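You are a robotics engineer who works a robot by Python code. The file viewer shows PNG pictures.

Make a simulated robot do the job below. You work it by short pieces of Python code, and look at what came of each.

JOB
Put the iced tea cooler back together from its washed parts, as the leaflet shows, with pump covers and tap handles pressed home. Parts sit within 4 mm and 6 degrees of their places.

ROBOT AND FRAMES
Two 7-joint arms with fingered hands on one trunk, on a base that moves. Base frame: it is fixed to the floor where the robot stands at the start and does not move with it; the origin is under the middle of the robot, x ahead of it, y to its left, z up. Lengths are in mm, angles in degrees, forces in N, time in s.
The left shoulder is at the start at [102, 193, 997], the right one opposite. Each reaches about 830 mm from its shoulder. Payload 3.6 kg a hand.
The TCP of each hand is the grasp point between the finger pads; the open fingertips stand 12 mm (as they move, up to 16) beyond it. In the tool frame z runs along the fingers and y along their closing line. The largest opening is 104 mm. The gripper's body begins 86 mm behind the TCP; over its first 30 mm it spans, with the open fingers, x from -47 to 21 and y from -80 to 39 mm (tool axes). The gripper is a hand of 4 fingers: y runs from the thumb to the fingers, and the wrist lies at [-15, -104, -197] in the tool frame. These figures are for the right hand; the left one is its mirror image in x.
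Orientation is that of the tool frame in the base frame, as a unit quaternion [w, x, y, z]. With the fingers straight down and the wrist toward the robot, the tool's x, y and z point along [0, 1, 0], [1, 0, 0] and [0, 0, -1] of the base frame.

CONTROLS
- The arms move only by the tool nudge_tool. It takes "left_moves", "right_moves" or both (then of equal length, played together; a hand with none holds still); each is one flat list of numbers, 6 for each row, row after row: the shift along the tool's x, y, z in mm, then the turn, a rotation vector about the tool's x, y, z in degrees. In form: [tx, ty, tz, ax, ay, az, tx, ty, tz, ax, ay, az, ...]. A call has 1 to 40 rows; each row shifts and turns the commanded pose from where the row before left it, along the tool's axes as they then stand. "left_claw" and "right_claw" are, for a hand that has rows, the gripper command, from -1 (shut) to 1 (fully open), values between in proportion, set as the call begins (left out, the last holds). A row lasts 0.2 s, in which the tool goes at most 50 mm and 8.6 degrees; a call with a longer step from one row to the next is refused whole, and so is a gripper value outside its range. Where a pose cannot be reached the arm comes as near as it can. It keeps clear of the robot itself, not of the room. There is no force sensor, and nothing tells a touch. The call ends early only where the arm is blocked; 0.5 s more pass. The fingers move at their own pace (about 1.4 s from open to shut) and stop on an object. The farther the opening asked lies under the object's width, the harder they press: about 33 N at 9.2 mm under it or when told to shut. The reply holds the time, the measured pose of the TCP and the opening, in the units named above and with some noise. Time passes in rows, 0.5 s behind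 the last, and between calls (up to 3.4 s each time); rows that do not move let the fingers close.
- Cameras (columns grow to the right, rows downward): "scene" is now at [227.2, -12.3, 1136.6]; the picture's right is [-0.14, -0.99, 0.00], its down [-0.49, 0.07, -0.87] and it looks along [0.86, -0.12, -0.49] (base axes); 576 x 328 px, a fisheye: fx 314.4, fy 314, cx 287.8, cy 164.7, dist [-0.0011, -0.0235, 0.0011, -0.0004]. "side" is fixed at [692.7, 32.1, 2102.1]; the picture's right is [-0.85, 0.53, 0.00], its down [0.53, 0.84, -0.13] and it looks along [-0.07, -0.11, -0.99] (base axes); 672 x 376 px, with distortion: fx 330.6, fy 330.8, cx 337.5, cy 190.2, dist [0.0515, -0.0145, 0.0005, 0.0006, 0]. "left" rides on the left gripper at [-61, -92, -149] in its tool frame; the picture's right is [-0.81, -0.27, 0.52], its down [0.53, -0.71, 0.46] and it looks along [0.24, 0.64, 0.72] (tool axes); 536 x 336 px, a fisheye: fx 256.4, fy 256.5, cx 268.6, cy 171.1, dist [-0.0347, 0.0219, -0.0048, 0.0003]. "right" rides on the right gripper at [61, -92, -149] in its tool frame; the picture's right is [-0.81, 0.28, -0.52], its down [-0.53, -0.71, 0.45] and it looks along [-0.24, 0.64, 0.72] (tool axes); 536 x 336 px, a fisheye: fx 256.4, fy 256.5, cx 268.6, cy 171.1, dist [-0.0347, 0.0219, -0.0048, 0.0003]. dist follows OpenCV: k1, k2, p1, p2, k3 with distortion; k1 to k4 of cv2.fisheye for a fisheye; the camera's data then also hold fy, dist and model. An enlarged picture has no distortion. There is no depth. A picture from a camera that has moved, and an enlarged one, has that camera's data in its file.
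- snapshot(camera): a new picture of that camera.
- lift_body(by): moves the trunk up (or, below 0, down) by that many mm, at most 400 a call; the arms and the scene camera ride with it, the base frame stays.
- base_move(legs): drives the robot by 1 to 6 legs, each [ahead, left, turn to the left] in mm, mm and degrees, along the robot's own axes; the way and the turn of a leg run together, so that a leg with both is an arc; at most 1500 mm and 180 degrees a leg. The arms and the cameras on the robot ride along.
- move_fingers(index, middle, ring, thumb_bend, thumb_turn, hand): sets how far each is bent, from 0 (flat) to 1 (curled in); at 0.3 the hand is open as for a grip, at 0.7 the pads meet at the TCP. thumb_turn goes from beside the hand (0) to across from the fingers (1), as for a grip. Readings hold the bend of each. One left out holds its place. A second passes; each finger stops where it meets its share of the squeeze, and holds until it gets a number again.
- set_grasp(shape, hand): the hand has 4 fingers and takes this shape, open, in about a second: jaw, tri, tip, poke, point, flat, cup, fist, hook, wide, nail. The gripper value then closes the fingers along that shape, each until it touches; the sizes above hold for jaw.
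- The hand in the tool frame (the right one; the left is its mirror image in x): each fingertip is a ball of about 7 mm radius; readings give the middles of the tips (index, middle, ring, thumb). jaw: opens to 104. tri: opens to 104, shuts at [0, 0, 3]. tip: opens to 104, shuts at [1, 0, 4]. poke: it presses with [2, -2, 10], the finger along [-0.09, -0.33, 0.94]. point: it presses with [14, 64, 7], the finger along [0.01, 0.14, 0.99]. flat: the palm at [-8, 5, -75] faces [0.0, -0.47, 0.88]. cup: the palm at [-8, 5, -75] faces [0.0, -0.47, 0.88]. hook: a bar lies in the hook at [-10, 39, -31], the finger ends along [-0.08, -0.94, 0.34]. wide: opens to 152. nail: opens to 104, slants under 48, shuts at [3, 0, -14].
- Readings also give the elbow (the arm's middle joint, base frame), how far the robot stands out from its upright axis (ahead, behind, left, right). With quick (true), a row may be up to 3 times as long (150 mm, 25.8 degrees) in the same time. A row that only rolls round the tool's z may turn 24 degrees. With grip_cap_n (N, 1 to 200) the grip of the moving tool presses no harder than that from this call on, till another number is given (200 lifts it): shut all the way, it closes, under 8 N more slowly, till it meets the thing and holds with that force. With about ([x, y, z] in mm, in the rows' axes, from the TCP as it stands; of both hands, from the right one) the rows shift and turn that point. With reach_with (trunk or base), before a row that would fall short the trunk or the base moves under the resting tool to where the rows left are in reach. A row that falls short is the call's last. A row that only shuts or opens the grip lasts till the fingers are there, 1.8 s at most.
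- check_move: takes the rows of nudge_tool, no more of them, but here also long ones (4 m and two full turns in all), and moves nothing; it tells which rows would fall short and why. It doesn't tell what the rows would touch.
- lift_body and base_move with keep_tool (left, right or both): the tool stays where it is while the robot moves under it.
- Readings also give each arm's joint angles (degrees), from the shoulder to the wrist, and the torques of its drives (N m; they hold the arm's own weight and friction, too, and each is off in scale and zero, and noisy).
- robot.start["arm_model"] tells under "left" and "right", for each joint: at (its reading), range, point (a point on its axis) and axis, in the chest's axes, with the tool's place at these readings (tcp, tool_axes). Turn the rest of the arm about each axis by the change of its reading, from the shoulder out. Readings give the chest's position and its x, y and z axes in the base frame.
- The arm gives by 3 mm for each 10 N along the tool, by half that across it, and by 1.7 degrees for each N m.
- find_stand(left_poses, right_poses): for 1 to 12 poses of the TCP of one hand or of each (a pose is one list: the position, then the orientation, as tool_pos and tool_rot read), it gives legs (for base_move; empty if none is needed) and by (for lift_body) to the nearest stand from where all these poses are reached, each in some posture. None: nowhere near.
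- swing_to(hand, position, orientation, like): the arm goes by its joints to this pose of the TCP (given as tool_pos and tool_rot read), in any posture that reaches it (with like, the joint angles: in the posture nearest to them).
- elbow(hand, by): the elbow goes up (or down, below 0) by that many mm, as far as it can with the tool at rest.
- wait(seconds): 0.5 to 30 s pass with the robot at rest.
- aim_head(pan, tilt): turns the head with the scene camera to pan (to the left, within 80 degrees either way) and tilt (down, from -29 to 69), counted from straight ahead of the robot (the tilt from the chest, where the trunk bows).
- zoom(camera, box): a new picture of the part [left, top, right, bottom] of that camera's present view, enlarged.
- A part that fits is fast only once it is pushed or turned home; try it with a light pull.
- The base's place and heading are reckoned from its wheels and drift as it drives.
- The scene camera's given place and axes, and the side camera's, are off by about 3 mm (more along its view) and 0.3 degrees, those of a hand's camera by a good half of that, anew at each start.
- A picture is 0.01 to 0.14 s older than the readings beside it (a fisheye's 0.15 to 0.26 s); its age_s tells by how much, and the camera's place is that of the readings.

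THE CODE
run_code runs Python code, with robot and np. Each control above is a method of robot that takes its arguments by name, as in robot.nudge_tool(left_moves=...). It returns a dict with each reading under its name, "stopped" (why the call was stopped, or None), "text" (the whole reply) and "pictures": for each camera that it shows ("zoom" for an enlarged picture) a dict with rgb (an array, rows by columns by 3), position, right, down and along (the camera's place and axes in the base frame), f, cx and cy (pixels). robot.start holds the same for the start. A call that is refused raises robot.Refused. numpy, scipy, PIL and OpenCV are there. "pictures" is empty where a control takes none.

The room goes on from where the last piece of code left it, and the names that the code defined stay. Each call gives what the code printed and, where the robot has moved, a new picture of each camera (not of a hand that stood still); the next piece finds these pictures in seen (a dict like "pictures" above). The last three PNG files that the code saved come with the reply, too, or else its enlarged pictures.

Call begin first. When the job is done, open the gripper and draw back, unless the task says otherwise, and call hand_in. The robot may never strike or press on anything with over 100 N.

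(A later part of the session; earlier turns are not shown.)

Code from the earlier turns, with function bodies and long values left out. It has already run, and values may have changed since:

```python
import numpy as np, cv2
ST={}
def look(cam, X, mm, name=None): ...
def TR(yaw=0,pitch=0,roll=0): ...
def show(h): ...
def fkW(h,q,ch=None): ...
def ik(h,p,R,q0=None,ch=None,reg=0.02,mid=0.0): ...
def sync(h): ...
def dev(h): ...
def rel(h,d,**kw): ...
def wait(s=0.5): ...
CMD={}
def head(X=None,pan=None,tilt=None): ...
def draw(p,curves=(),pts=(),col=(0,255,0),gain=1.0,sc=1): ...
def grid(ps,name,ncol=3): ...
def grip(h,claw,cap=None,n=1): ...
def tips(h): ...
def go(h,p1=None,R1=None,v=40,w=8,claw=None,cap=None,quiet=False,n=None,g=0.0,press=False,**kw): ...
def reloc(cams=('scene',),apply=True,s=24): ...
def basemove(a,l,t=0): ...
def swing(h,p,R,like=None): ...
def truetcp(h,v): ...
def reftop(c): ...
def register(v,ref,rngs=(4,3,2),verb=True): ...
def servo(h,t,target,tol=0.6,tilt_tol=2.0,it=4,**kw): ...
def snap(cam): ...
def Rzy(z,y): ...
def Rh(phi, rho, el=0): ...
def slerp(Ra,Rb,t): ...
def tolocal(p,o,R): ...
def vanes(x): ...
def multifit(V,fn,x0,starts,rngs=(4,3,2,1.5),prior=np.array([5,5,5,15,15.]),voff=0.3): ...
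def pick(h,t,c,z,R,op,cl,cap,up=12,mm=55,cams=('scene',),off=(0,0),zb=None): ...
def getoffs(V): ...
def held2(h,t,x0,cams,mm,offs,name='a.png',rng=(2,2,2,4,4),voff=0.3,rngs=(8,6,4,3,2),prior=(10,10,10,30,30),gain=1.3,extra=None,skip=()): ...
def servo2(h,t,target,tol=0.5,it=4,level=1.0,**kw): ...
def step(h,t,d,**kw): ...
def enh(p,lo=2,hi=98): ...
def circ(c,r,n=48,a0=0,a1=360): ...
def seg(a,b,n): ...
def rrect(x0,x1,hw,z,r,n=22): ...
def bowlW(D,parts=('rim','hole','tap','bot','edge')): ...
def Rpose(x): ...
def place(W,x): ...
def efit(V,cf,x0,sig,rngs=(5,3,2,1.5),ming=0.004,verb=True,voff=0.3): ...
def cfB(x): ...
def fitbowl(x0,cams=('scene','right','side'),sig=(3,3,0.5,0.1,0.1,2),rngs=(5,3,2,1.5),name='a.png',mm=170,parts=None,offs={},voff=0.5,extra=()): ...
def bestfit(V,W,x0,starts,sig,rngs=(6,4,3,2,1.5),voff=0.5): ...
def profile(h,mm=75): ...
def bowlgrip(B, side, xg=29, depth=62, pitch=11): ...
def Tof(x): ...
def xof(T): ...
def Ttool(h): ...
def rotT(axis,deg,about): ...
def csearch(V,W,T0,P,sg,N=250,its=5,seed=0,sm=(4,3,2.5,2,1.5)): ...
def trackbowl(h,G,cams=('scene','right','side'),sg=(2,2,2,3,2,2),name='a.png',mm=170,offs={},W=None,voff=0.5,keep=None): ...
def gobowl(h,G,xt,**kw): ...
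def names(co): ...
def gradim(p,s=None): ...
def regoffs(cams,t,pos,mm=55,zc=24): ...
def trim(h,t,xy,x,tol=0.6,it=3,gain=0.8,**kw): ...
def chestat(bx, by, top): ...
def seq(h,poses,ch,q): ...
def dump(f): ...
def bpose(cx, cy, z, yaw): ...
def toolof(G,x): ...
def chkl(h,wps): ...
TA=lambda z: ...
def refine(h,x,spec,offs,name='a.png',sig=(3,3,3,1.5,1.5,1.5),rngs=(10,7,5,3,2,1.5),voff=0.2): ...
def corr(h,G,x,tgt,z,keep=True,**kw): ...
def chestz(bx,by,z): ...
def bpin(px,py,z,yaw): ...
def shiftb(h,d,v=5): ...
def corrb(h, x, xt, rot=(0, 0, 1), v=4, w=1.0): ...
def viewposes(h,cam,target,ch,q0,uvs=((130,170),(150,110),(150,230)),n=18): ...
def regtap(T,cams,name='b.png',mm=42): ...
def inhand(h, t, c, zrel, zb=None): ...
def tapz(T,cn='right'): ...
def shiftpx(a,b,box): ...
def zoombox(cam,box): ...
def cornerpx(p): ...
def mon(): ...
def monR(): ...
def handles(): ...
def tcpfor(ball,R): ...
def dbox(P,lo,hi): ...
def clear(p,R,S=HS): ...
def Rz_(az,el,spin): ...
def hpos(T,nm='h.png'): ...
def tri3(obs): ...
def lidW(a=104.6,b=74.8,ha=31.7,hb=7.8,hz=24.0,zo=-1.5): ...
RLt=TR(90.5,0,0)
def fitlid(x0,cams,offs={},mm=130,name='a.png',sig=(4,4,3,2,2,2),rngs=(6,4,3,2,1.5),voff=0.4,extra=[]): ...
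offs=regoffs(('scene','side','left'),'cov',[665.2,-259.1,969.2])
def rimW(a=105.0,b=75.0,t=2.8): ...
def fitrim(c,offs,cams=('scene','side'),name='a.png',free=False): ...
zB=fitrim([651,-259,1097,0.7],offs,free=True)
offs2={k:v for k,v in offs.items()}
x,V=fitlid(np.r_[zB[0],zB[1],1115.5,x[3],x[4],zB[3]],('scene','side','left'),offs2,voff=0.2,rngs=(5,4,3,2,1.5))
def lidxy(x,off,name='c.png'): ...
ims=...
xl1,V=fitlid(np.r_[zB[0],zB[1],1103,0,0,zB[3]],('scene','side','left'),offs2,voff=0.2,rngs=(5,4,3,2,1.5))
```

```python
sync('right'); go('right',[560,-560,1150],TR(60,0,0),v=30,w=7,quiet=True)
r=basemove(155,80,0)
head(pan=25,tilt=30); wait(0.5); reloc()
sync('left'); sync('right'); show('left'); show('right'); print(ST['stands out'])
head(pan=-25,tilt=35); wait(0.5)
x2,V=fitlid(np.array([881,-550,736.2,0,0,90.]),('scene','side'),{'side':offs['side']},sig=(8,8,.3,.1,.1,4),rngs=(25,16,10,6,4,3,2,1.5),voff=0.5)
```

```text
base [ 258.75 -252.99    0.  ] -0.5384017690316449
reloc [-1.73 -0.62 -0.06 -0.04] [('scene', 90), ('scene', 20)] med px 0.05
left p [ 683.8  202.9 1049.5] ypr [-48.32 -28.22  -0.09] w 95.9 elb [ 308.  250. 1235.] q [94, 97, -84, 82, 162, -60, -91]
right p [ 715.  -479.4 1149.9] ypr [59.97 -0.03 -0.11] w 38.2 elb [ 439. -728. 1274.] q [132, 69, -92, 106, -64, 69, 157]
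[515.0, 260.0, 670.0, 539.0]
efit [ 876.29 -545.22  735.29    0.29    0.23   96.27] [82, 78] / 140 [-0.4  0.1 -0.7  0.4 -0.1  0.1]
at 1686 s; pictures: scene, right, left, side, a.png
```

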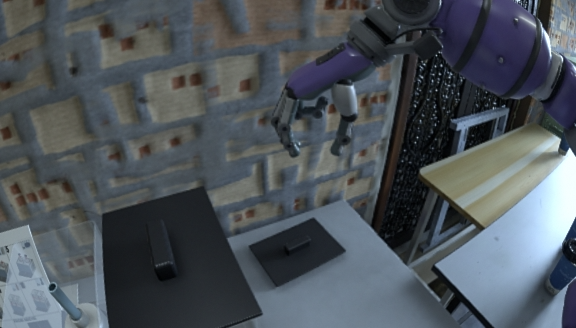

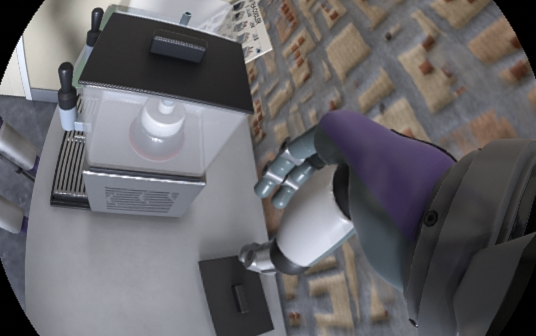

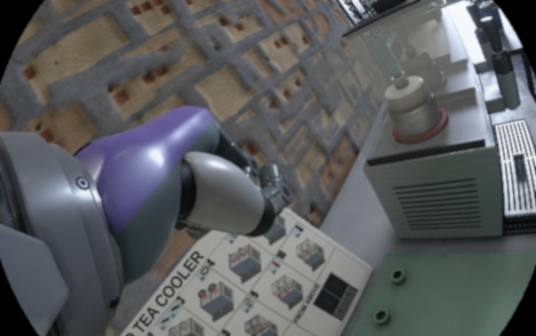

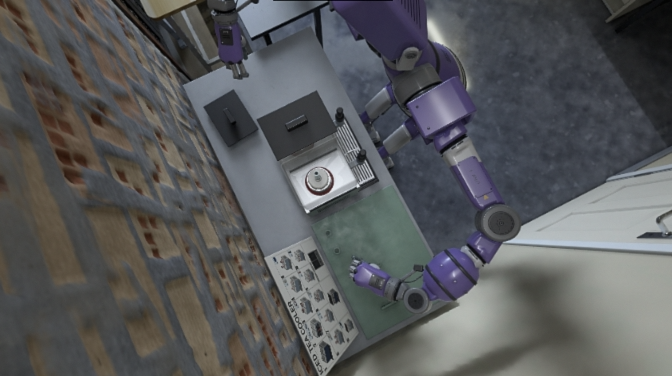

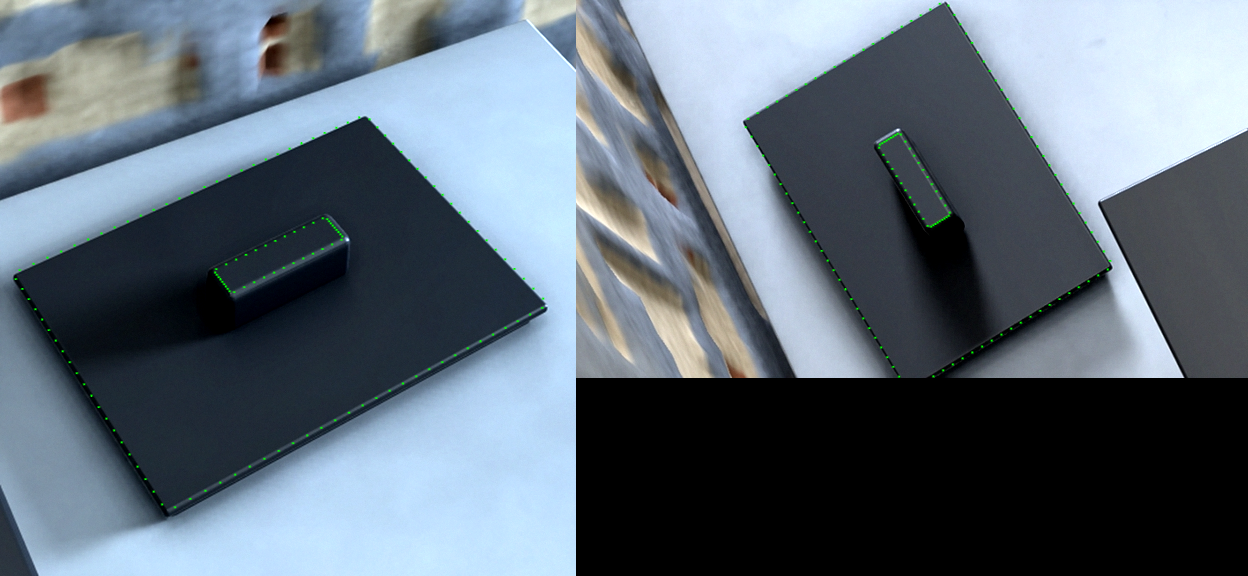

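```python
q0=np.array(ST['right_joint angles'])
pe,Re=np.array([760,-560,1050.]),TR(20,0,0)
q2,e,f=ik('right',pe,Re,np.array([115,55,-90,85,90,-65,10.])); print(q2.round(),e,f)
qm=(q0+q2)/2; qm[5]=0
for a,b in ((q0,qm),(qm,q2)):
    for s in np.linspace(0,1,5):
        oo=fkW('right',a+(b-a)*s); print(round(s,2),np.round(oo[0]),'elb',oo[2][3].round(),'wr',oo[2][5].round(),round(clear(np.array(oo[0]),np.array(oo[1]))))
RL2=TR(6.3,0,0)
wp2=[(np.array([876,-545,880.]),RL2),(np.array([876,-545,749.5]),RL2),(np.array([870,-548,900.]),RL2),(np.array([800,-560,1080.]),TR(30,0,0)),(np.array([720,-520,1180.]),TR(60,0,0)),(np.array([660,-400,1190.]),RLt),(np.array([649,-99,1185.]),RLt),(np.array([649,-99,1117.]),RLt)]
q=seq('right',wp2,None,q2)
```

```text
[115.  76. -89. 110.  82. -57.  16.] 0.0041596203912337235 0.002487924442228183
0.0 [ 714. -480. 1150.] elb [ 438. -728. 1274.] wr [ 675. -578. 1347.] 128
0.25 [ 727. -418. 1191.] elb [ 436. -730. 1268.] wr [ 676. -582. 1334.] 126
0.5 [ 756. -391. 1246.] elb [ 433. -732. 1262.] wr [ 676. -586. 1321.] 173
0.75 [ 801. -406. 1288.] elb [ 430. -734. 1257.] wr [ 676. -590. 1308.] 208
1.0 [ 848. -453. 1292.] elb [ 426. -736. 1251.] wr [ 675. -594. 1296.] 221
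0.0 [ 848. -453. 1292.] elb [ 426. -736. 1251.] wr [ 675. -594. 1296.] 221
0.25 [ 873. -501. 1254.] elb [ 423. -738. 1246.] wr [ 673. -598. 1283.] 214
0.5 [ 870. -541. 1186.] elb [ 419. -740. 1241.] wr [ 672. -602. 1271.] 204
0.75 [ 830. -561. 1110.] elb [ 415. -741. 1237.] wr [ 670. -606. 1259.] 194
1.0 [ 760. -560. 1050.] elb [ 410. -743. 1233.] wr [ 667. -610. 1247.] 192
   [ 876. -545.  880.] [ 96.  51. -93.  78.  63. -39.  33.] err 0.0 0.0 elb [ 518. -672. 1166.] wr [ 774. -571. 1077.]
   [ 876. -545.  750.] [ 83.  39. -95.  56.  64. -23.  28.] err 0.0 0.0 elb [ 534. -623. 1101.] wr [ 774. -571.  947.]
   [ 870. -548.  900.] [ 98.  53. -92.  81.  63. -42.  33.] err 0.0 0.0 elb [ 510. -681. 1174.] wr [ 768. -574. 1097.]
   [ 800. -560. 1080.] [111.  68. -79.  95.  93. -63.  -4.] err 0.0 0.0 elb [ 450. -726. 1230.] wr [ 717. -625. 1277.]
   [ 720. -520. 1180.] [118.  69. -70.  99. 113. -82. -26.] err 0.0 0.0 elb [ 444. -728. 1253.] wr [ 681. -618. 1377.]
   [ 660. -400. 1190.] [118.  57. -68. 107. 124. -85. -33.] err 0.0 0.0 elb [ 498. -694. 1260.] wr [ 676. -504. 1387.]
   [ 649.  -99. 1185.] [126.  10. -78.  92. 108. -67.  -6.] err 0.0 0.0 elb [ 611. -477. 1306.] wr [ 665. -203. 1382.]
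   [ 649.  -99. 1117.] [120.  12. -83.  98. 101. -61.  -5.] err 0.0 0.0 elb [ 617. -486. 1272.] wr [ 665. -203. 1314.]
at 1686 s; pictures: none, as the robot has not moved
```

```python
import time, inspect
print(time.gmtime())
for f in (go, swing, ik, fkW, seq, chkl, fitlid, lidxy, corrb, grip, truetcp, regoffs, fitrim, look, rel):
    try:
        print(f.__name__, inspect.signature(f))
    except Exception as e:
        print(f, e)
show()
print(qm, q2, pe, x2)
print(wp2)
```

```text
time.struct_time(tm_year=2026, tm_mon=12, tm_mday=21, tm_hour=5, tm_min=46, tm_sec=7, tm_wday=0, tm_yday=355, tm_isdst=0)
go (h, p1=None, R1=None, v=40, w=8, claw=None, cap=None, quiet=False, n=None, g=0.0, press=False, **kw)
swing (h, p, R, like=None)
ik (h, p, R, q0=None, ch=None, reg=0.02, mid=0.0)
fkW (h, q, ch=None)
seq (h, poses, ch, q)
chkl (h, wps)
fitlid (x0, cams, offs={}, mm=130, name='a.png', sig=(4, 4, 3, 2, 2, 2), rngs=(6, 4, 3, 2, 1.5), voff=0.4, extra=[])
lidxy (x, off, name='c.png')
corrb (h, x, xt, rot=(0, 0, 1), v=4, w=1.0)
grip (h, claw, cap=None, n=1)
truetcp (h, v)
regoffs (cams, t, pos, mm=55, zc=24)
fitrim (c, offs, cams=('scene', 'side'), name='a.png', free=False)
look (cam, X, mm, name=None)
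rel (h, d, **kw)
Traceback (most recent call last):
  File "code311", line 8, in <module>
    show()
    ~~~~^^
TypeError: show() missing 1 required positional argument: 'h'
at 1686 s; pictures: none, as the robot has not moved
```

```python
show('right'); show('left')
print(qm, q2, pe, x2)
print(wp2)
oo=fkW('right',qm); print(oo)
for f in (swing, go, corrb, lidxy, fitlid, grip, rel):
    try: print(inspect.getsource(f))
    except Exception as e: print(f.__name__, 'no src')
```

```text
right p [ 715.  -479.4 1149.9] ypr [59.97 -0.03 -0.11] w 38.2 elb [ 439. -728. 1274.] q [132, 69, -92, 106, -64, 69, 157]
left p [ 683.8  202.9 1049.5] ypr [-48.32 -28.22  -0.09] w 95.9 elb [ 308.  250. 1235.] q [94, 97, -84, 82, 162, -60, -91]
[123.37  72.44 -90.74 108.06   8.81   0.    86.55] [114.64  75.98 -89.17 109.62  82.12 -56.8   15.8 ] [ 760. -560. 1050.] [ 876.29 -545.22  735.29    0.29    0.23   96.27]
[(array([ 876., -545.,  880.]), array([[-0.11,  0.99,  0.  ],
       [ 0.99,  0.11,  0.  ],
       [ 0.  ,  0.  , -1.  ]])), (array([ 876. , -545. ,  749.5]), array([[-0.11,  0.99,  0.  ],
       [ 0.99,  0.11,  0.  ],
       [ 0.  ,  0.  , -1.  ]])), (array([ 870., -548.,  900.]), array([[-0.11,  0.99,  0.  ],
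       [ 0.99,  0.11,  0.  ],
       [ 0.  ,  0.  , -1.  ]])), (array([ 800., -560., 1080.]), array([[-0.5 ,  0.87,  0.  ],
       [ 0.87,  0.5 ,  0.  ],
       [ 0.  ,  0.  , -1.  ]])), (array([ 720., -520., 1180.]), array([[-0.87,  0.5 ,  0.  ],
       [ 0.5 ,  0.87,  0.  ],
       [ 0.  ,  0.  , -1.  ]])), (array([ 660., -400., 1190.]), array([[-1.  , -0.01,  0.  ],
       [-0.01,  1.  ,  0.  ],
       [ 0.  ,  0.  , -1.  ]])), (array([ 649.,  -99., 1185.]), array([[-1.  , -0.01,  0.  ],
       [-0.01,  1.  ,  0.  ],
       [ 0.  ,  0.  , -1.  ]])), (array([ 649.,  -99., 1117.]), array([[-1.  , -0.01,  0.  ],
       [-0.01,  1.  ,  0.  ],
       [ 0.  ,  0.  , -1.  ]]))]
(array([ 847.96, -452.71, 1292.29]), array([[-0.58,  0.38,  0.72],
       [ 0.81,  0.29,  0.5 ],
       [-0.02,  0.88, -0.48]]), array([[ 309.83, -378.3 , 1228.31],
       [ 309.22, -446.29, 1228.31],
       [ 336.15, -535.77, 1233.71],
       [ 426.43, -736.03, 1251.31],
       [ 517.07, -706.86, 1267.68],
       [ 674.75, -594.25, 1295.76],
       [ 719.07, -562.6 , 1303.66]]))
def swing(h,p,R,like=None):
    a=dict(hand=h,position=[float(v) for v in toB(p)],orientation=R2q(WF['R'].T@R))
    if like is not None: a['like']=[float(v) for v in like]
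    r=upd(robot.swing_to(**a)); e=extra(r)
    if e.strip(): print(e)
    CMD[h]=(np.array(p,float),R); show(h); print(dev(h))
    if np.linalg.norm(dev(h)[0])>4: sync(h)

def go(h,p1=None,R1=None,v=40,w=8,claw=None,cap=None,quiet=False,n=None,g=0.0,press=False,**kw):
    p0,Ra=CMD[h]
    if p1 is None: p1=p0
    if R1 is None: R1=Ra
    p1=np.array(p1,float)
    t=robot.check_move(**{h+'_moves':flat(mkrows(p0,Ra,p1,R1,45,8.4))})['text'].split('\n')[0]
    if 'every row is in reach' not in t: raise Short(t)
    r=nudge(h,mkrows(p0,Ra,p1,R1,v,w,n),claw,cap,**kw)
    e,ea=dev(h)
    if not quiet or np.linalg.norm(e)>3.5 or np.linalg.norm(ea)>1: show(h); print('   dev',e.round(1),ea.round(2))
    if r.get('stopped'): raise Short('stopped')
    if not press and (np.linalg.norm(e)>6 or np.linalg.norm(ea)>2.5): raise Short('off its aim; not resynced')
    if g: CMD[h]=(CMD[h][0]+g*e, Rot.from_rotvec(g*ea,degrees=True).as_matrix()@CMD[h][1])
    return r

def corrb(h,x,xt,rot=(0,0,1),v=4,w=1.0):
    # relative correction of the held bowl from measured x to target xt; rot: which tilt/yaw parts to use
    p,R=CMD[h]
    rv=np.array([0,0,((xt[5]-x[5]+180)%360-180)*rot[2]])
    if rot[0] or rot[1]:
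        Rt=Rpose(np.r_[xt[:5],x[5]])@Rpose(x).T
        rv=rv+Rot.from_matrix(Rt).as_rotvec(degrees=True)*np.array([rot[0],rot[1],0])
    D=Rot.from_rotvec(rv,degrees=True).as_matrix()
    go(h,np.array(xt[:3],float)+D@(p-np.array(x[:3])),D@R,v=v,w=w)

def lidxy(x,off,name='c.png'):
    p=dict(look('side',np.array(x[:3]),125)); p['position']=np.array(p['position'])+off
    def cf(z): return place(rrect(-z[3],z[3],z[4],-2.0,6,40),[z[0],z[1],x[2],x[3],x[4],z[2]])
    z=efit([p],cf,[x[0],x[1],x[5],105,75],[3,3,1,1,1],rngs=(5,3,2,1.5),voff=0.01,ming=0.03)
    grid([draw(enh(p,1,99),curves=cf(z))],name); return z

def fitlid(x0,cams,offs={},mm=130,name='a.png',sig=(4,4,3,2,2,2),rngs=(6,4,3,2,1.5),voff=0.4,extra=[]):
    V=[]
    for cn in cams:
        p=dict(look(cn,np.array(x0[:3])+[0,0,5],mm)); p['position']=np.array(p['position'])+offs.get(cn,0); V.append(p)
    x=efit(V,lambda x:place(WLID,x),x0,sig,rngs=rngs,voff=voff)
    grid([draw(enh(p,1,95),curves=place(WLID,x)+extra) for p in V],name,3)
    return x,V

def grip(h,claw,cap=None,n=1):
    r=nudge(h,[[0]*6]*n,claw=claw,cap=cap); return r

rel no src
at 1686 s; pictures: none, as the robot has not moved
```

```python
oo=fkW('right',qm)
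swing('right',oo[0],oo[1],like=qm)
```

```text
right p [ 848.9 -451.7 1291.8] ypr [ 37.52 -61.15  -2.08] w 38.5 elb [ 430. -737. 1252.] q [124, 72, -92, 108, 2, 0, 93]
(array([ 0.95,  1.02, -0.49]), array([-0.15,  0.  ,  0.28]))
at 1688 s; pictures: scene, right, side
```

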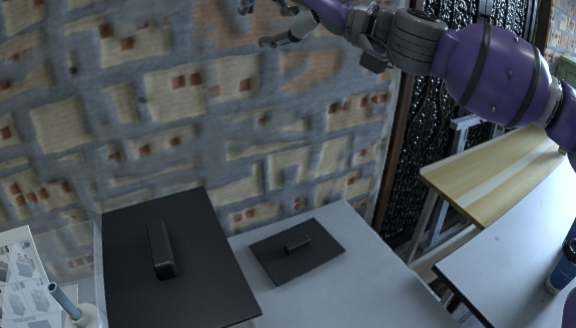

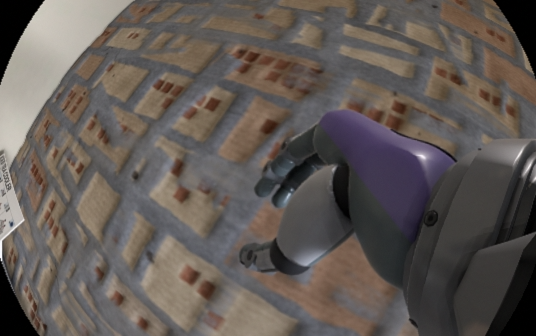

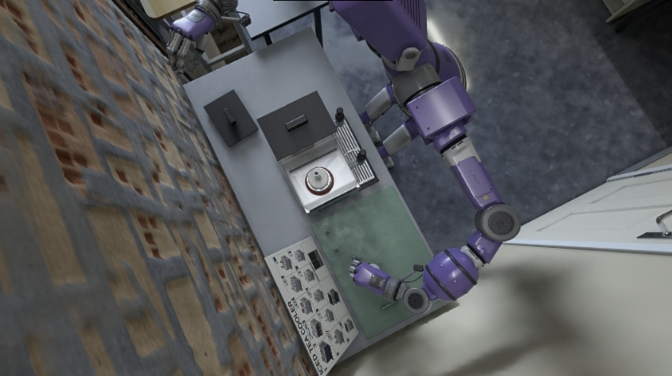

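```python
swing('right',pe,Re,like=q2)
```

```text
right p [ 759.2 -560.1 1049.6] ypr [20.04 -0.07 -0.09] w 38.5 elb [ 411. -743. 1228.] q [115, 76, -89, 110, 82, -57, 16]
(array([-0.81, -0.09, -0.4 ]), array([-0.06, -0.1 ,  0.04]))
at 1690 s; pictures: scene, right, side
```

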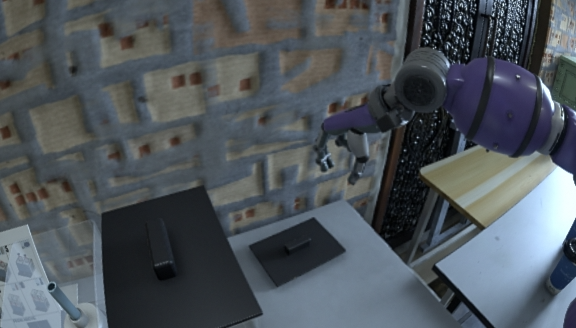

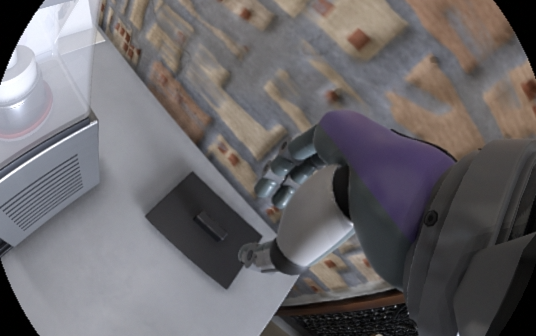

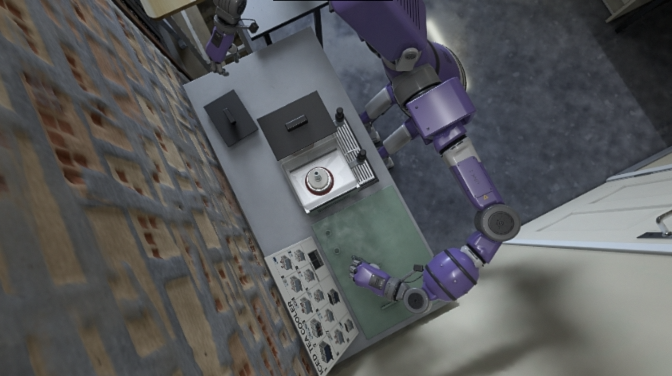

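```python
print(chkl('right',wp2))
head(pan=10,tilt=40); wait(0.5)
offs=regoffs(('scene','side'),'cov',[663.6,-99.0,969.2]); print(offs)
zA=fitrim([649,-99.3,1098,0.5],offs); print(zA)
```

```text
every row is in reach
fit [663.52 -98.65 969.09   0.    -0.  ] ['scene 176/392'] []
fit [ 662.89 -100.15  967.01   -0.     -0.  ] ['side 217/400'] []
{'scene': array([ 0.16, -0.31, -0.01]), 'side': array([ 0.66,  0.75, -0.14])}
{'scene': array([ 0.16, -0.31, -0.01]), 'side': array([ 0.66,  0.75, -0.14])}
efit [ 648.2   -98.35 1098.41    0.66  105.04   74.99] [160, 163] / 208 [-0.1 -0.   0.   0.1  0.  -0. ]
[ 648.2   -98.35 1098.41    0.66  105.04   74.99]
at 1693 s; pictures: scene, side, a.png
```

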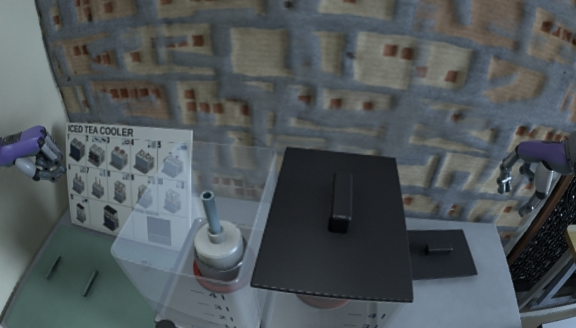

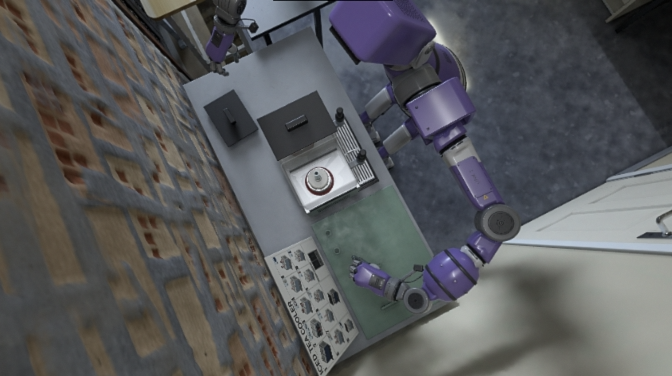

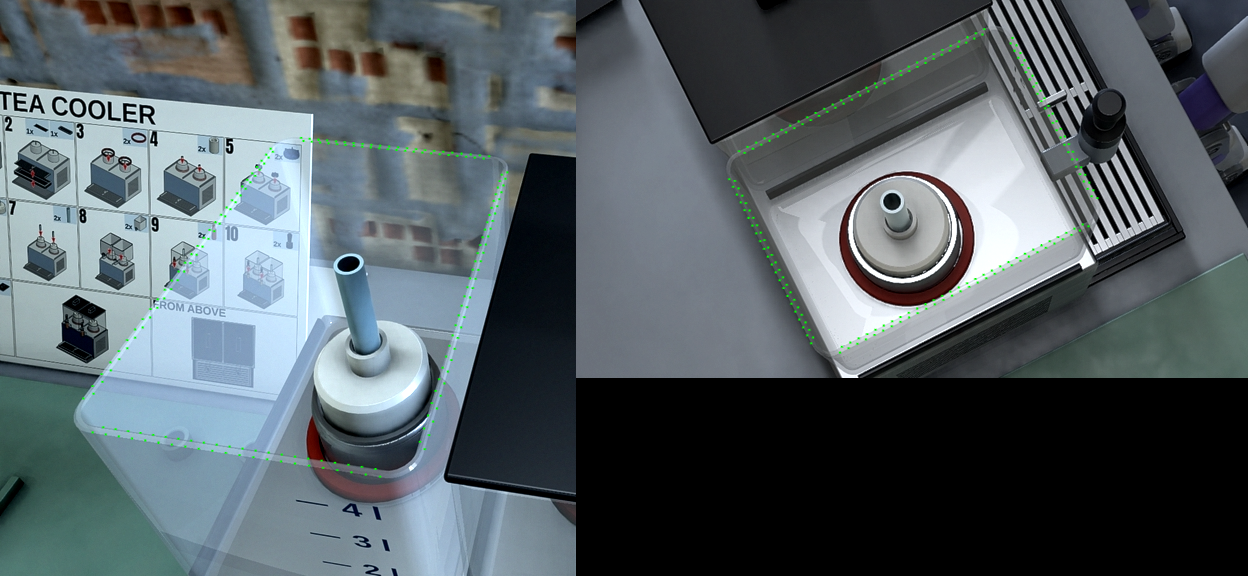

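```python
head(pan=-25,tilt=40)
RL2=TR(6.3,0,0)
go('right',[876.3,-545.2,880],RL2,v=35,w=6)
go('right',[876.3,-545.2,795],RL2,v=25,g=1.0)
wait(0.5)
x,V=fitlid(x2,('right',),sig=(4,4,.1,.05,.05,1),voff=0.01)
print(x); print(truetcp('right',dict(V[0],sh=np.zeros(3))))
```

```text
right p [ 876.1 -544.3  877. ] ypr [ 6.15  0.33 -0.16] w 38.5 elb [ 520. -671. 1163.] q [96, 51, -92, 78, 63, -40, 33]
   dev [-0.2  0.9 -3. ] [-0.19  0.31 -0.15]
right p [ 875.3 -544.1  795.6] ypr [ 6.15  0.24 -0.24] w 38.5 elb [ 526. -652. 1120.] q [87, 45, -92, 67, 59, -31, 33]
   dev [-1.   1.1  0.6] [-0.27  0.22 -0.15]
efit [ 875.28 -544.7   735.12    0.29    0.24   96.14] [80] / 140 [-0.  0. -0.]
[ 875.28 -544.7   735.12    0.29    0.24   96.14]
[ 874.28 -544.56  795.75]
at 1698 s; pictures: scene, right, side, a.png
```

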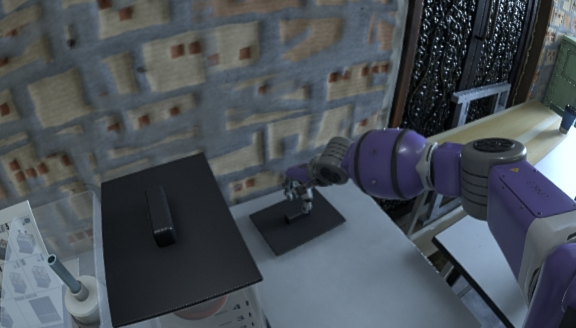

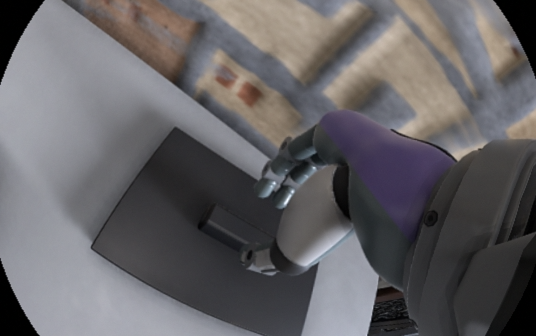

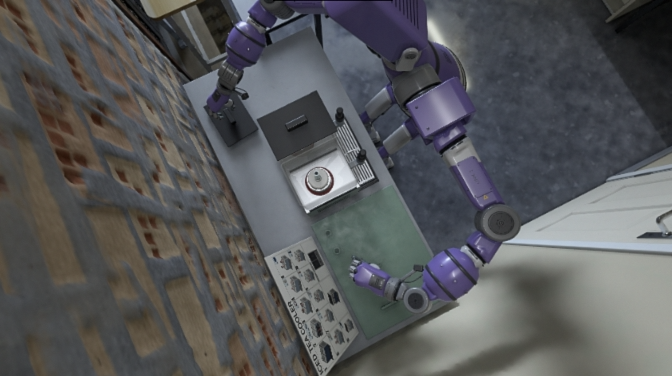

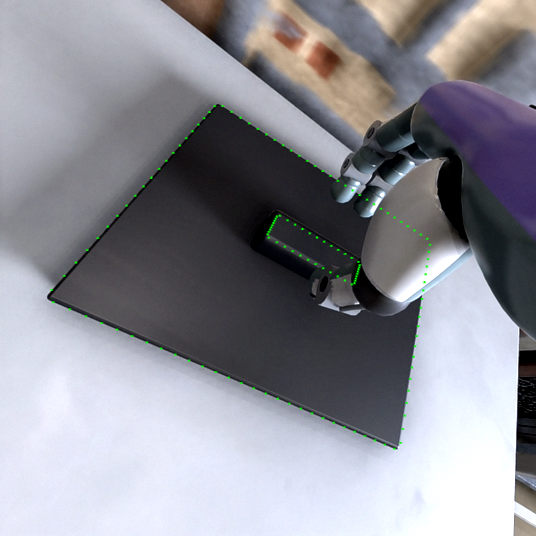

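```python
p,R=CMD['right']; print(p)
go('right',[p[0]+1.0,p[1]-0.1,765],RL2,v=15)
wait(0.5)
x,V=fitlid(x,('right',),sig=(4,4,.1,.05,.05,1),voff=0.01)
t=truetcp('right',dict(V[0],sh=np.zeros(3))); print(x,t); show('right')
```

```text
[ 875.29 -544.09  795.6 ]
right p [ 877.7 -545.5  766.5] ypr [6.15 0.08 0.24] w 38.5 elb [ 529. -634. 1103.] q [84, 42, -92, 60, 62, -26, 29]
   dev [ 1.4 -1.3  1.5] [ 0.23  0.11 -0.15]
efit [ 874.74 -546.04  734.89    0.28    0.25   96.06] [71] / 140 [-0. -0. -0.]
[ 874.74 -546.04  734.89    0.28    0.25   96.06] [ 875.94 -544.91  764.71]
right p [ 877.5 -545.3  766.2] ypr [6.15 0.08 0.24] w 38.5 elb [ 529. -634. 1103.] q [84, 42, -92, 60, 62, -26, 29]
at 1699 s; pictures: scene, right, side, a.png
```

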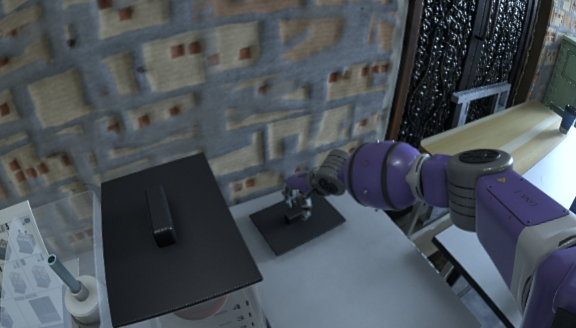

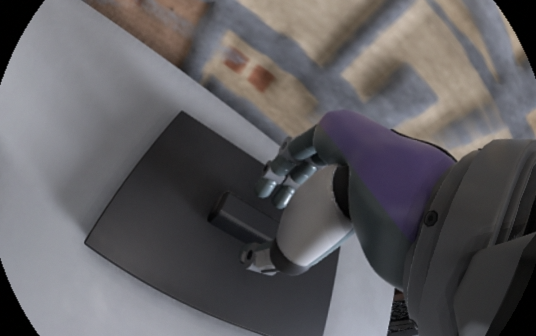

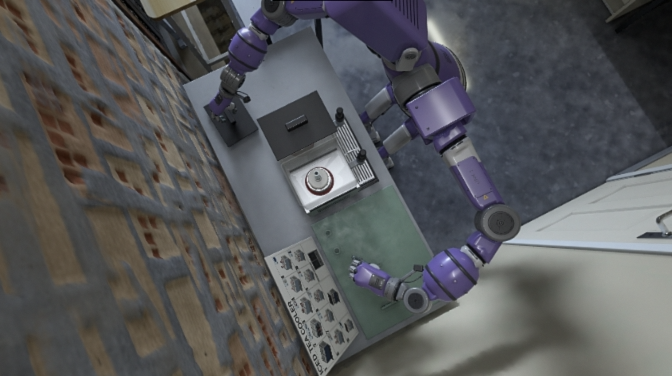

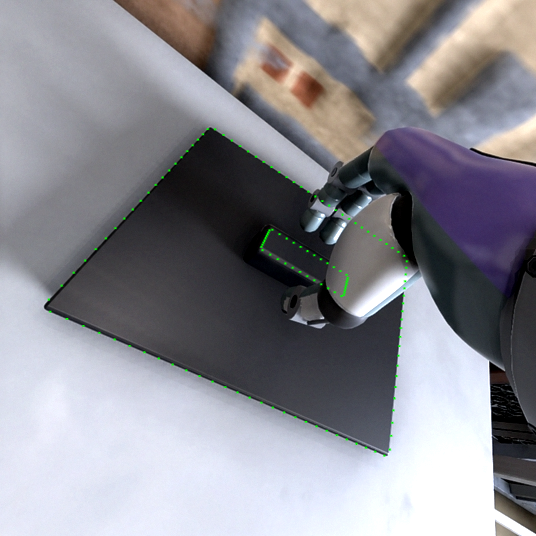

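```python
p,R=CMD['right']
go('right',p+[-1.2,-1.0,-15.3],RL2,v=6)
wait(0.5)
x,V=fitlid(x,('right',),sig=(4,4,.1,.05,.05,1),voff=0.01)
t=truetcp('right',dict(V[0],sh=np.zeros(3))); print(x,t,t-x[:3])
if abs(t[2]-x[2]-14)<3 and np.hypot(*(t-x[:3])[:2])<3:
    grip('right',-1,16,7); show('right'); print(tips('right'))
    p,R=CMD['right']
    go('right',p+[0,0,15],v=5)
    wait(0.5)
    x,V=fitlid(x+[0,0,15,0,0,0],('right',))
    GL2=np.linalg.inv(Ttool('right'))@Tof(x); print(x); print(GL2)
```

```text
right p [ 876.7 -547.8  749.1] ypr [ 6.64 -0.    0.16] w 38.5 elb [ 533. -625. 1096.] q [83, 40, -94, 56, 65, -23, 26]
   dev [ 1.6 -2.6 -0.6] [0.16 0.02 0.34]
efit [ 875.   -546.35  734.63    0.28    0.26   96.09] [84] / 140 [ 0. -0. -0.]
[ 875.   -546.35  734.63    0.28    0.26   96.09] [ 875.54 -546.58  749.37] [ 0.54 -0.23 14.74]
right p [ 876.6 -547.5  748.8] ypr [ 6.64 -0.08  0.24] w 17.6 elb [ 533. -625. 1096.] q [83, 40, -94, 56, 65, -23, 27]
[[  9.3  15.8   3.7]
 [ -8.   15.1   3.2]
 [-24.8  -4.7 -66.6]
 [ -0.9 -16.3   2.4]]
right p [ 876.3 -545.9  765.5] ypr [ 6.64 -0.    0.16] w 17.6 elb [ 533. -636. 1104.] q [84, 42, -93, 60, 63, -26, 28]
   dev [ 1.2 -0.7  0.8] [0.16 0.02 0.34]
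efit [ 875.2  -545.26  749.79   -0.38    0.25   97.17] [98] / 140 [0. 0. 0.]
[ 875.2  -545.26  749.79   -0.38    0.25   97.17]
[[ 1.   -0.02  0.01 -0.08]
 [-0.02 -1.    0.01  0.1 ]
 [ 0.01 -0.01 -1.   14.91]
 [ 0.    0.    0.    1.  ]]
at 1705 s; pictures: scene, right, side, a.png
```

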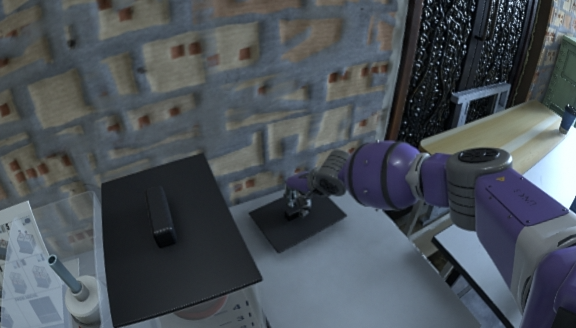

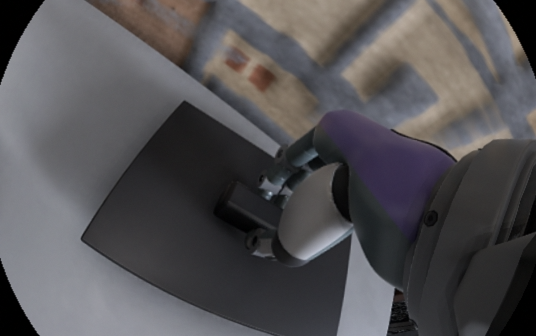

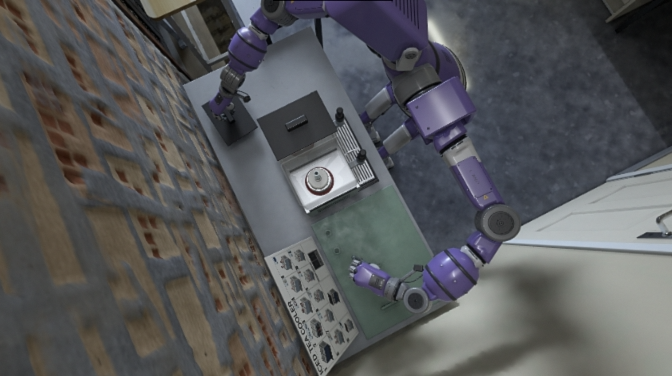

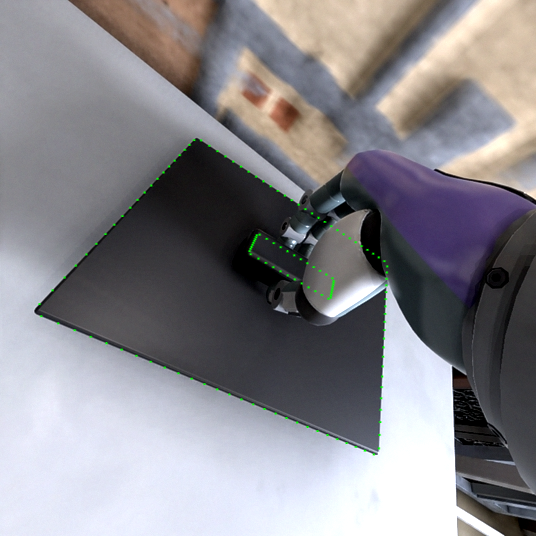

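```python
go('right',[870,-548,900],RL2,v=20)
go('right',[800,-560,1080],TR(30,0,0),v=25,w=4)
go('right',[720,-520,1185],TR(60,0,0),v=22,w=4)
head(pan=-10,tilt=25); wait(0.5)
x,V=fitlid(xof(Ttool('right')@GL2),('right',))
print(np.linalg.inv(Ttool('right'))@Tof(x))
```

```text
right p [ 869.6 -548.3  901.1] ypr [ 6.64 -0.    0.16] w 17.6 elb [ 507. -683. 1171.] q [96, 54, -90, 82, 63, -42, 32]
   dev [-0.4 -0.3  1.1] [0.16 0.02 0.34]
right p [ 799.1 -562.  1078. ] ypr [30.25 -0.13  0.22] w 18.0 elb [ 446. -727. 1233.] q [112, 69, -82, 95, 94, -61, -5]
   dev [-0.9 -2.  -2. ] [ 0.26 -0.    0.25]
right p [ 719.9 -523.1 1186. ] ypr [60.23 -0.43 -0.22] w 16.2 elb [ 443. -730. 1256.] q [120, 69, -71, 98, 114, -82, -27]
   dev [-0.1 -3.1  1. ] [ 0.26 -0.41  0.23]
efit [ 718.71 -521.88 1168.4    -0.57   -0.7   150.46] [94] / 140 [-0. -0. -0.]
[[ 1.   -0.01  0.02  0.18]
 [-0.01 -1.    0.   -2.27]
 [ 0.02 -0.   -1.   16.6 ]
 [ 0.    0.    0.    1.  ]]
at 1713 s; pictures: scene, right, side, a.png
```

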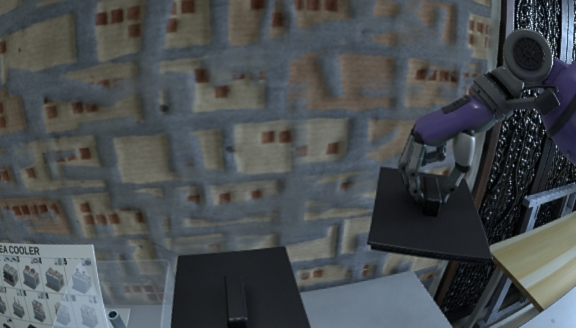

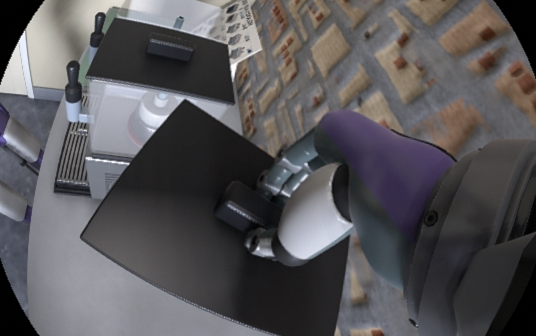

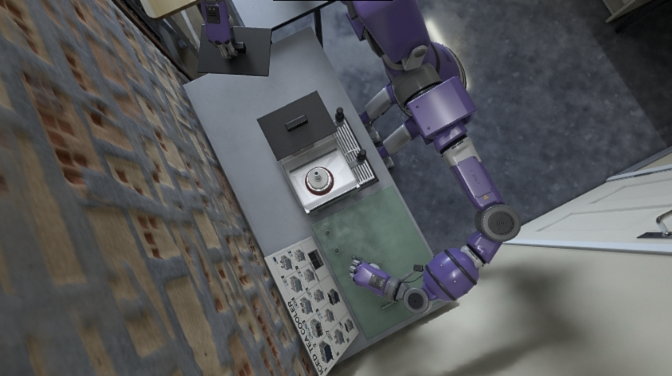

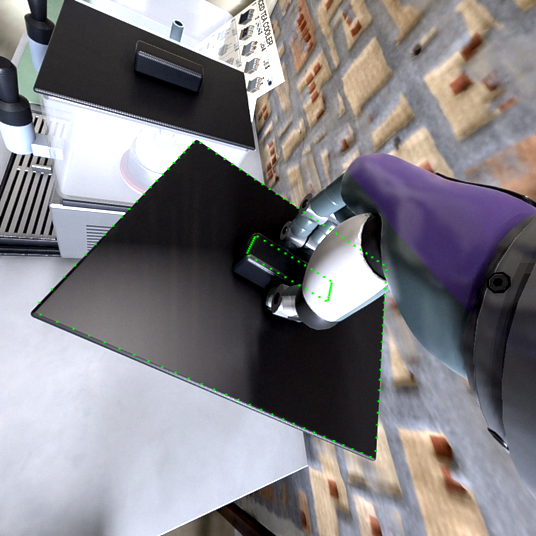

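```python
wait(1.0); show('right'); print(tips('right'))
x,V=fitlid(xof(Ttool('right')@GL2),('right',))
print(np.linalg.inv(Ttool('right'))@Tof(x))
pp=look('scene',np.array(x[:3])+[0,0,20],60)
grid([enh(pp,1,99)],'b.png')
```

```text
right p [ 720.2 -523.4 1185.7] ypr [60.23 -0.43 -0.22] w 16.2 elb [ 443. -729. 1258.] q [120, 69, -71, 98, 114, -82, -27]
[[  9.3  15.8   3.7]
 [ -8.1  14.6   4.3]
 [-25.2  -3.8 -66.7]
 [ -1.  -16.6   3.1]]
efit [ 719.3  -521.32 1168.85   -0.9    -0.06  150.98] [75] / 140 [-0. -0. -0.]
[[ 1.   -0.02  0.01 -0.06]
 [-0.02 -1.    0.01 -1.49]
 [ 0.01 -0.01 -1.   16.15]
 [ 0.    0.    0.    1.  ]]
at 1714 s; pictures: scene, side, a.png, b.png
```

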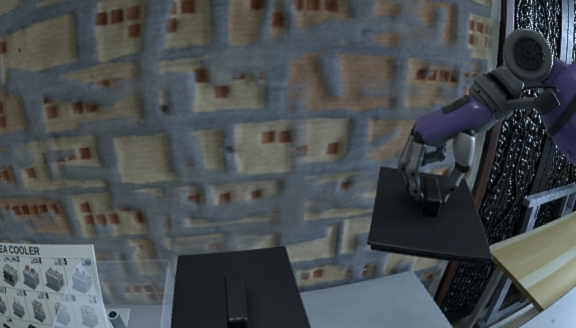

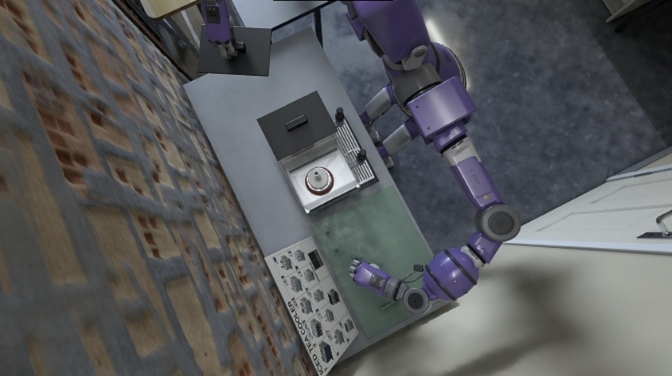

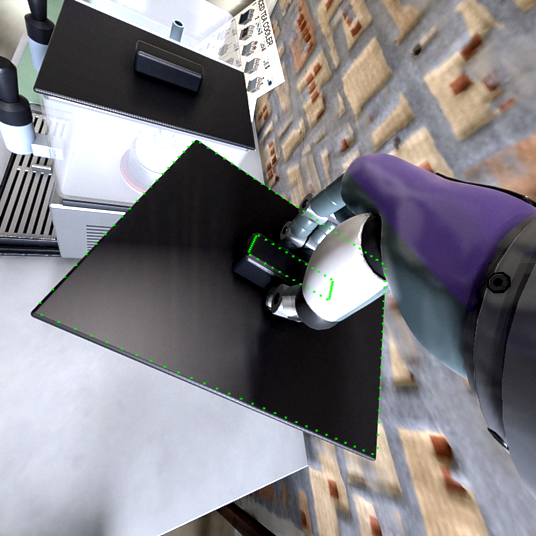

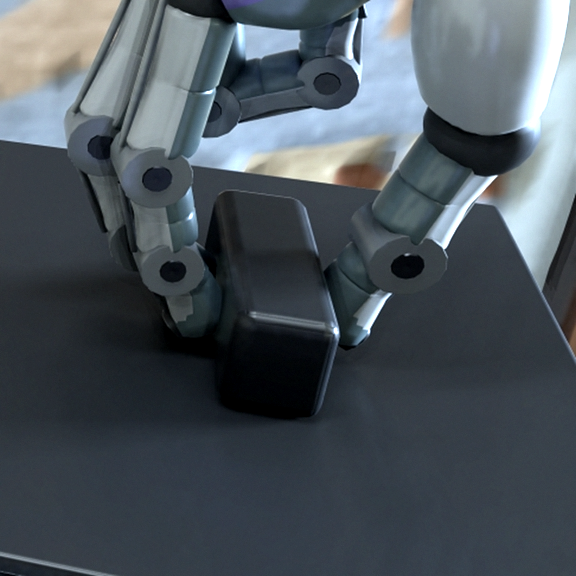

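```python
RLt=TR(90.0,0,0)
print(chkl('right',[([680,-420,1190],RLt),([648,-99,1188],RLt),([648,-99,1117],RLt)]))
go('right',[680,-420,1190],RLt,v=18,w=4)
go('right',[648.5,-99,1188],RLt,v=22)
head(pan=15,tilt=25); wait(0.5)
```

```text
every row is in reach
right p [ 679.9 -422.9 1189.3] ypr [90.23 -0.35 -0.21] w 16.1 elb [ 496. -697. 1265.] q [121, 58, -71, 102, 125, -86, -39]
   dev [-0.1 -2.9 -0.7] [ 0.35 -0.21  0.23]
right p [ 648.2 -102.5 1188.7] ypr [90.23 -0.24 -0.22] w 17.8 elb [ 607. -481. 1316.] q [128, 12, -80, 94, 110, -65, -6]
   dev [-0.3 -3.5  0.7] [ 0.24 -0.22  0.23]
at 1722 s; pictures: scene, right, side
```

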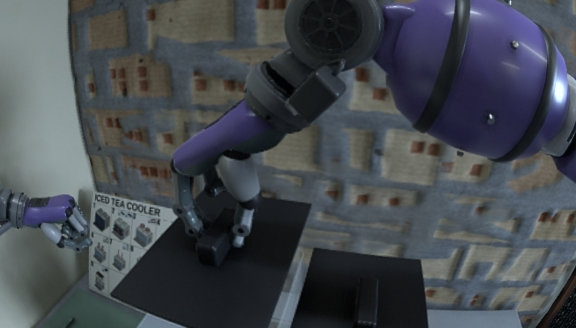

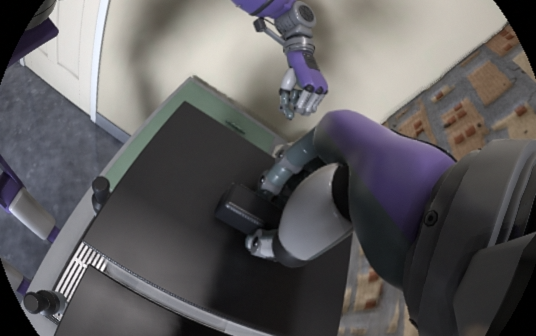

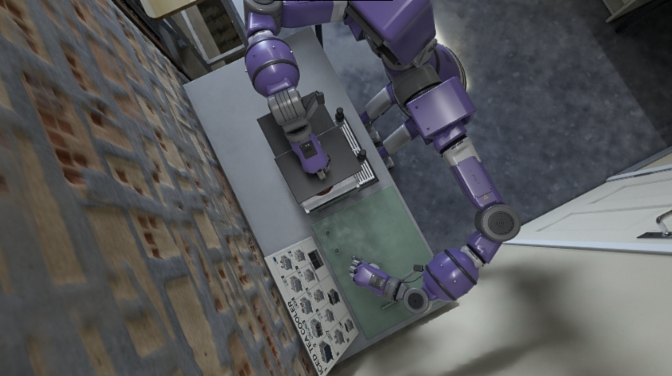

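```python
head(pan=10,tilt=40)
go('right',[648.5,-95.0,1141],RLt,v=10)
wait(0.5)
x,V=fitlid(xof(Ttool('right')@GL2),('scene','side'),offs); print(x)
z=lidxy(x,offs['side']); print(z, zA)
```

```text
right p [ 646.2  -98.6 1142.4] ypr [90.23 -0.35 -0.1 ] w 17.5 elb [ 614. -484. 1296.] q [124, 12, -83, 97, 105, -60, -5]
   dev [-2.3 -3.6  1.4] [ 0.35 -0.1   0.23]
efit [ 648.05  -96.08 1126.7    -2.39   -0.64 -179.71] [58, 49] / 140 [ 0.3 -0.2  0.  -0.3  0.2 -0. ]
[ 648.05  -96.08 1126.7    -2.39   -0.64 -179.71]
efit [ 647.46  -96.58 -178.65  105.19   76.26] [102] / 140 [-0. -0.  0.]
[ 647.46  -96.58 -178.65  105.19   76.26] [ 648.2   -98.35 1098.41    0.66  105.04   74.99]
at 1725 s; pictures: scene, right, side, a.png, c.png
```

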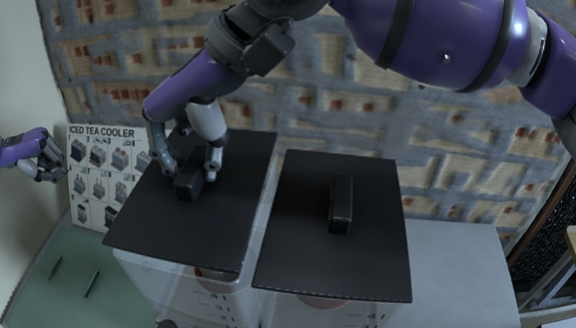

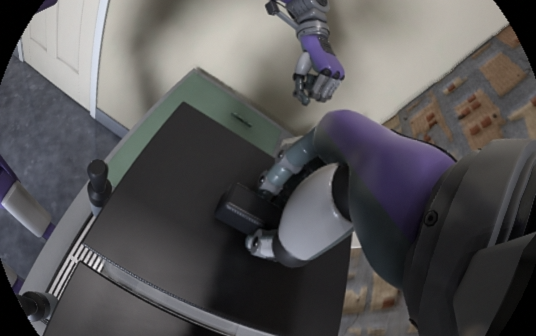

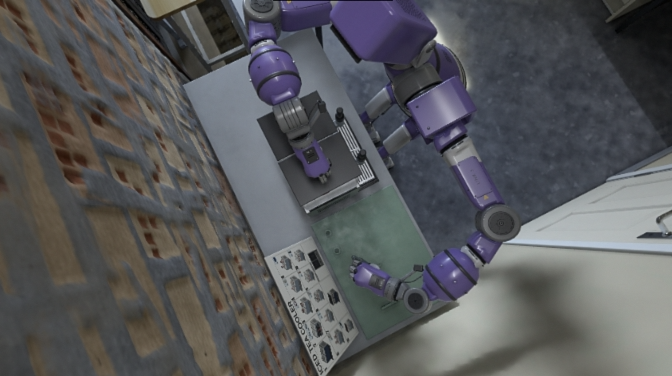

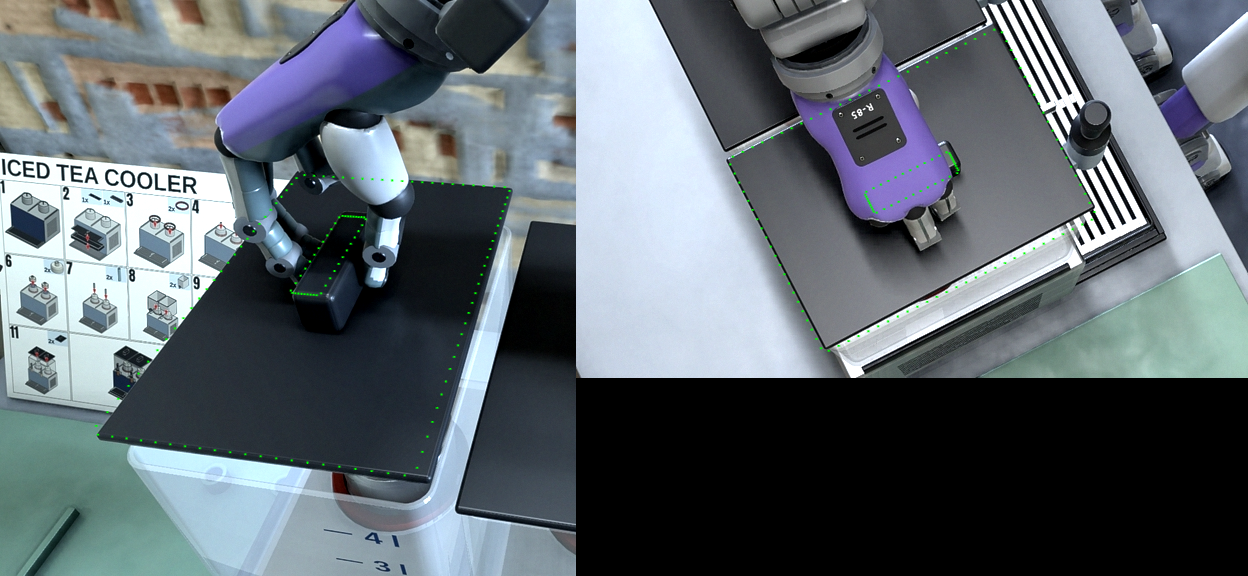

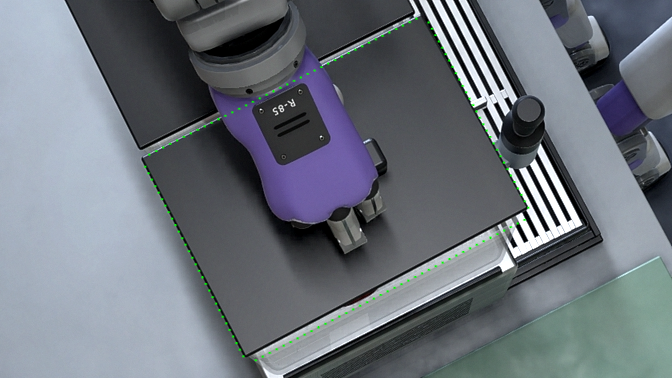

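```python
xh=xof(Ttool('right')@GL2); print(xh)
x,V=fitlid(np.array([648,-100,1126,xh[3],xh[4],180.8]),('scene','side'),offs,sig=(4,4,3,1,1,1.5),rngs=(5,3,2,1.5)); print(x)
z=lidxy(x,offs['side']); print(z, zA)
```

```text
[ 648.58  -94.9  1126.09   -0.29   -0.35 -179.13]
efit [ 647.7   -99.55 1126.99    0.65   -1.35  181.7 ] [78, 89] / 140 [-0.  -0.4  0.   0.   0.4 -0. ]
[ 647.7   -99.55 1126.99    0.65   -1.35  181.7 ]
efit [647.65 -99.31 181.72 105.02  74.63] [116] / 140 [-0.  0. -0.]
[647.65 -99.31 181.72 105.02  74.63] [ 648.2   -98.35 1098.41    0.66  105.04   74.99]
at 1725 s; pictures: a.png, c.png
```

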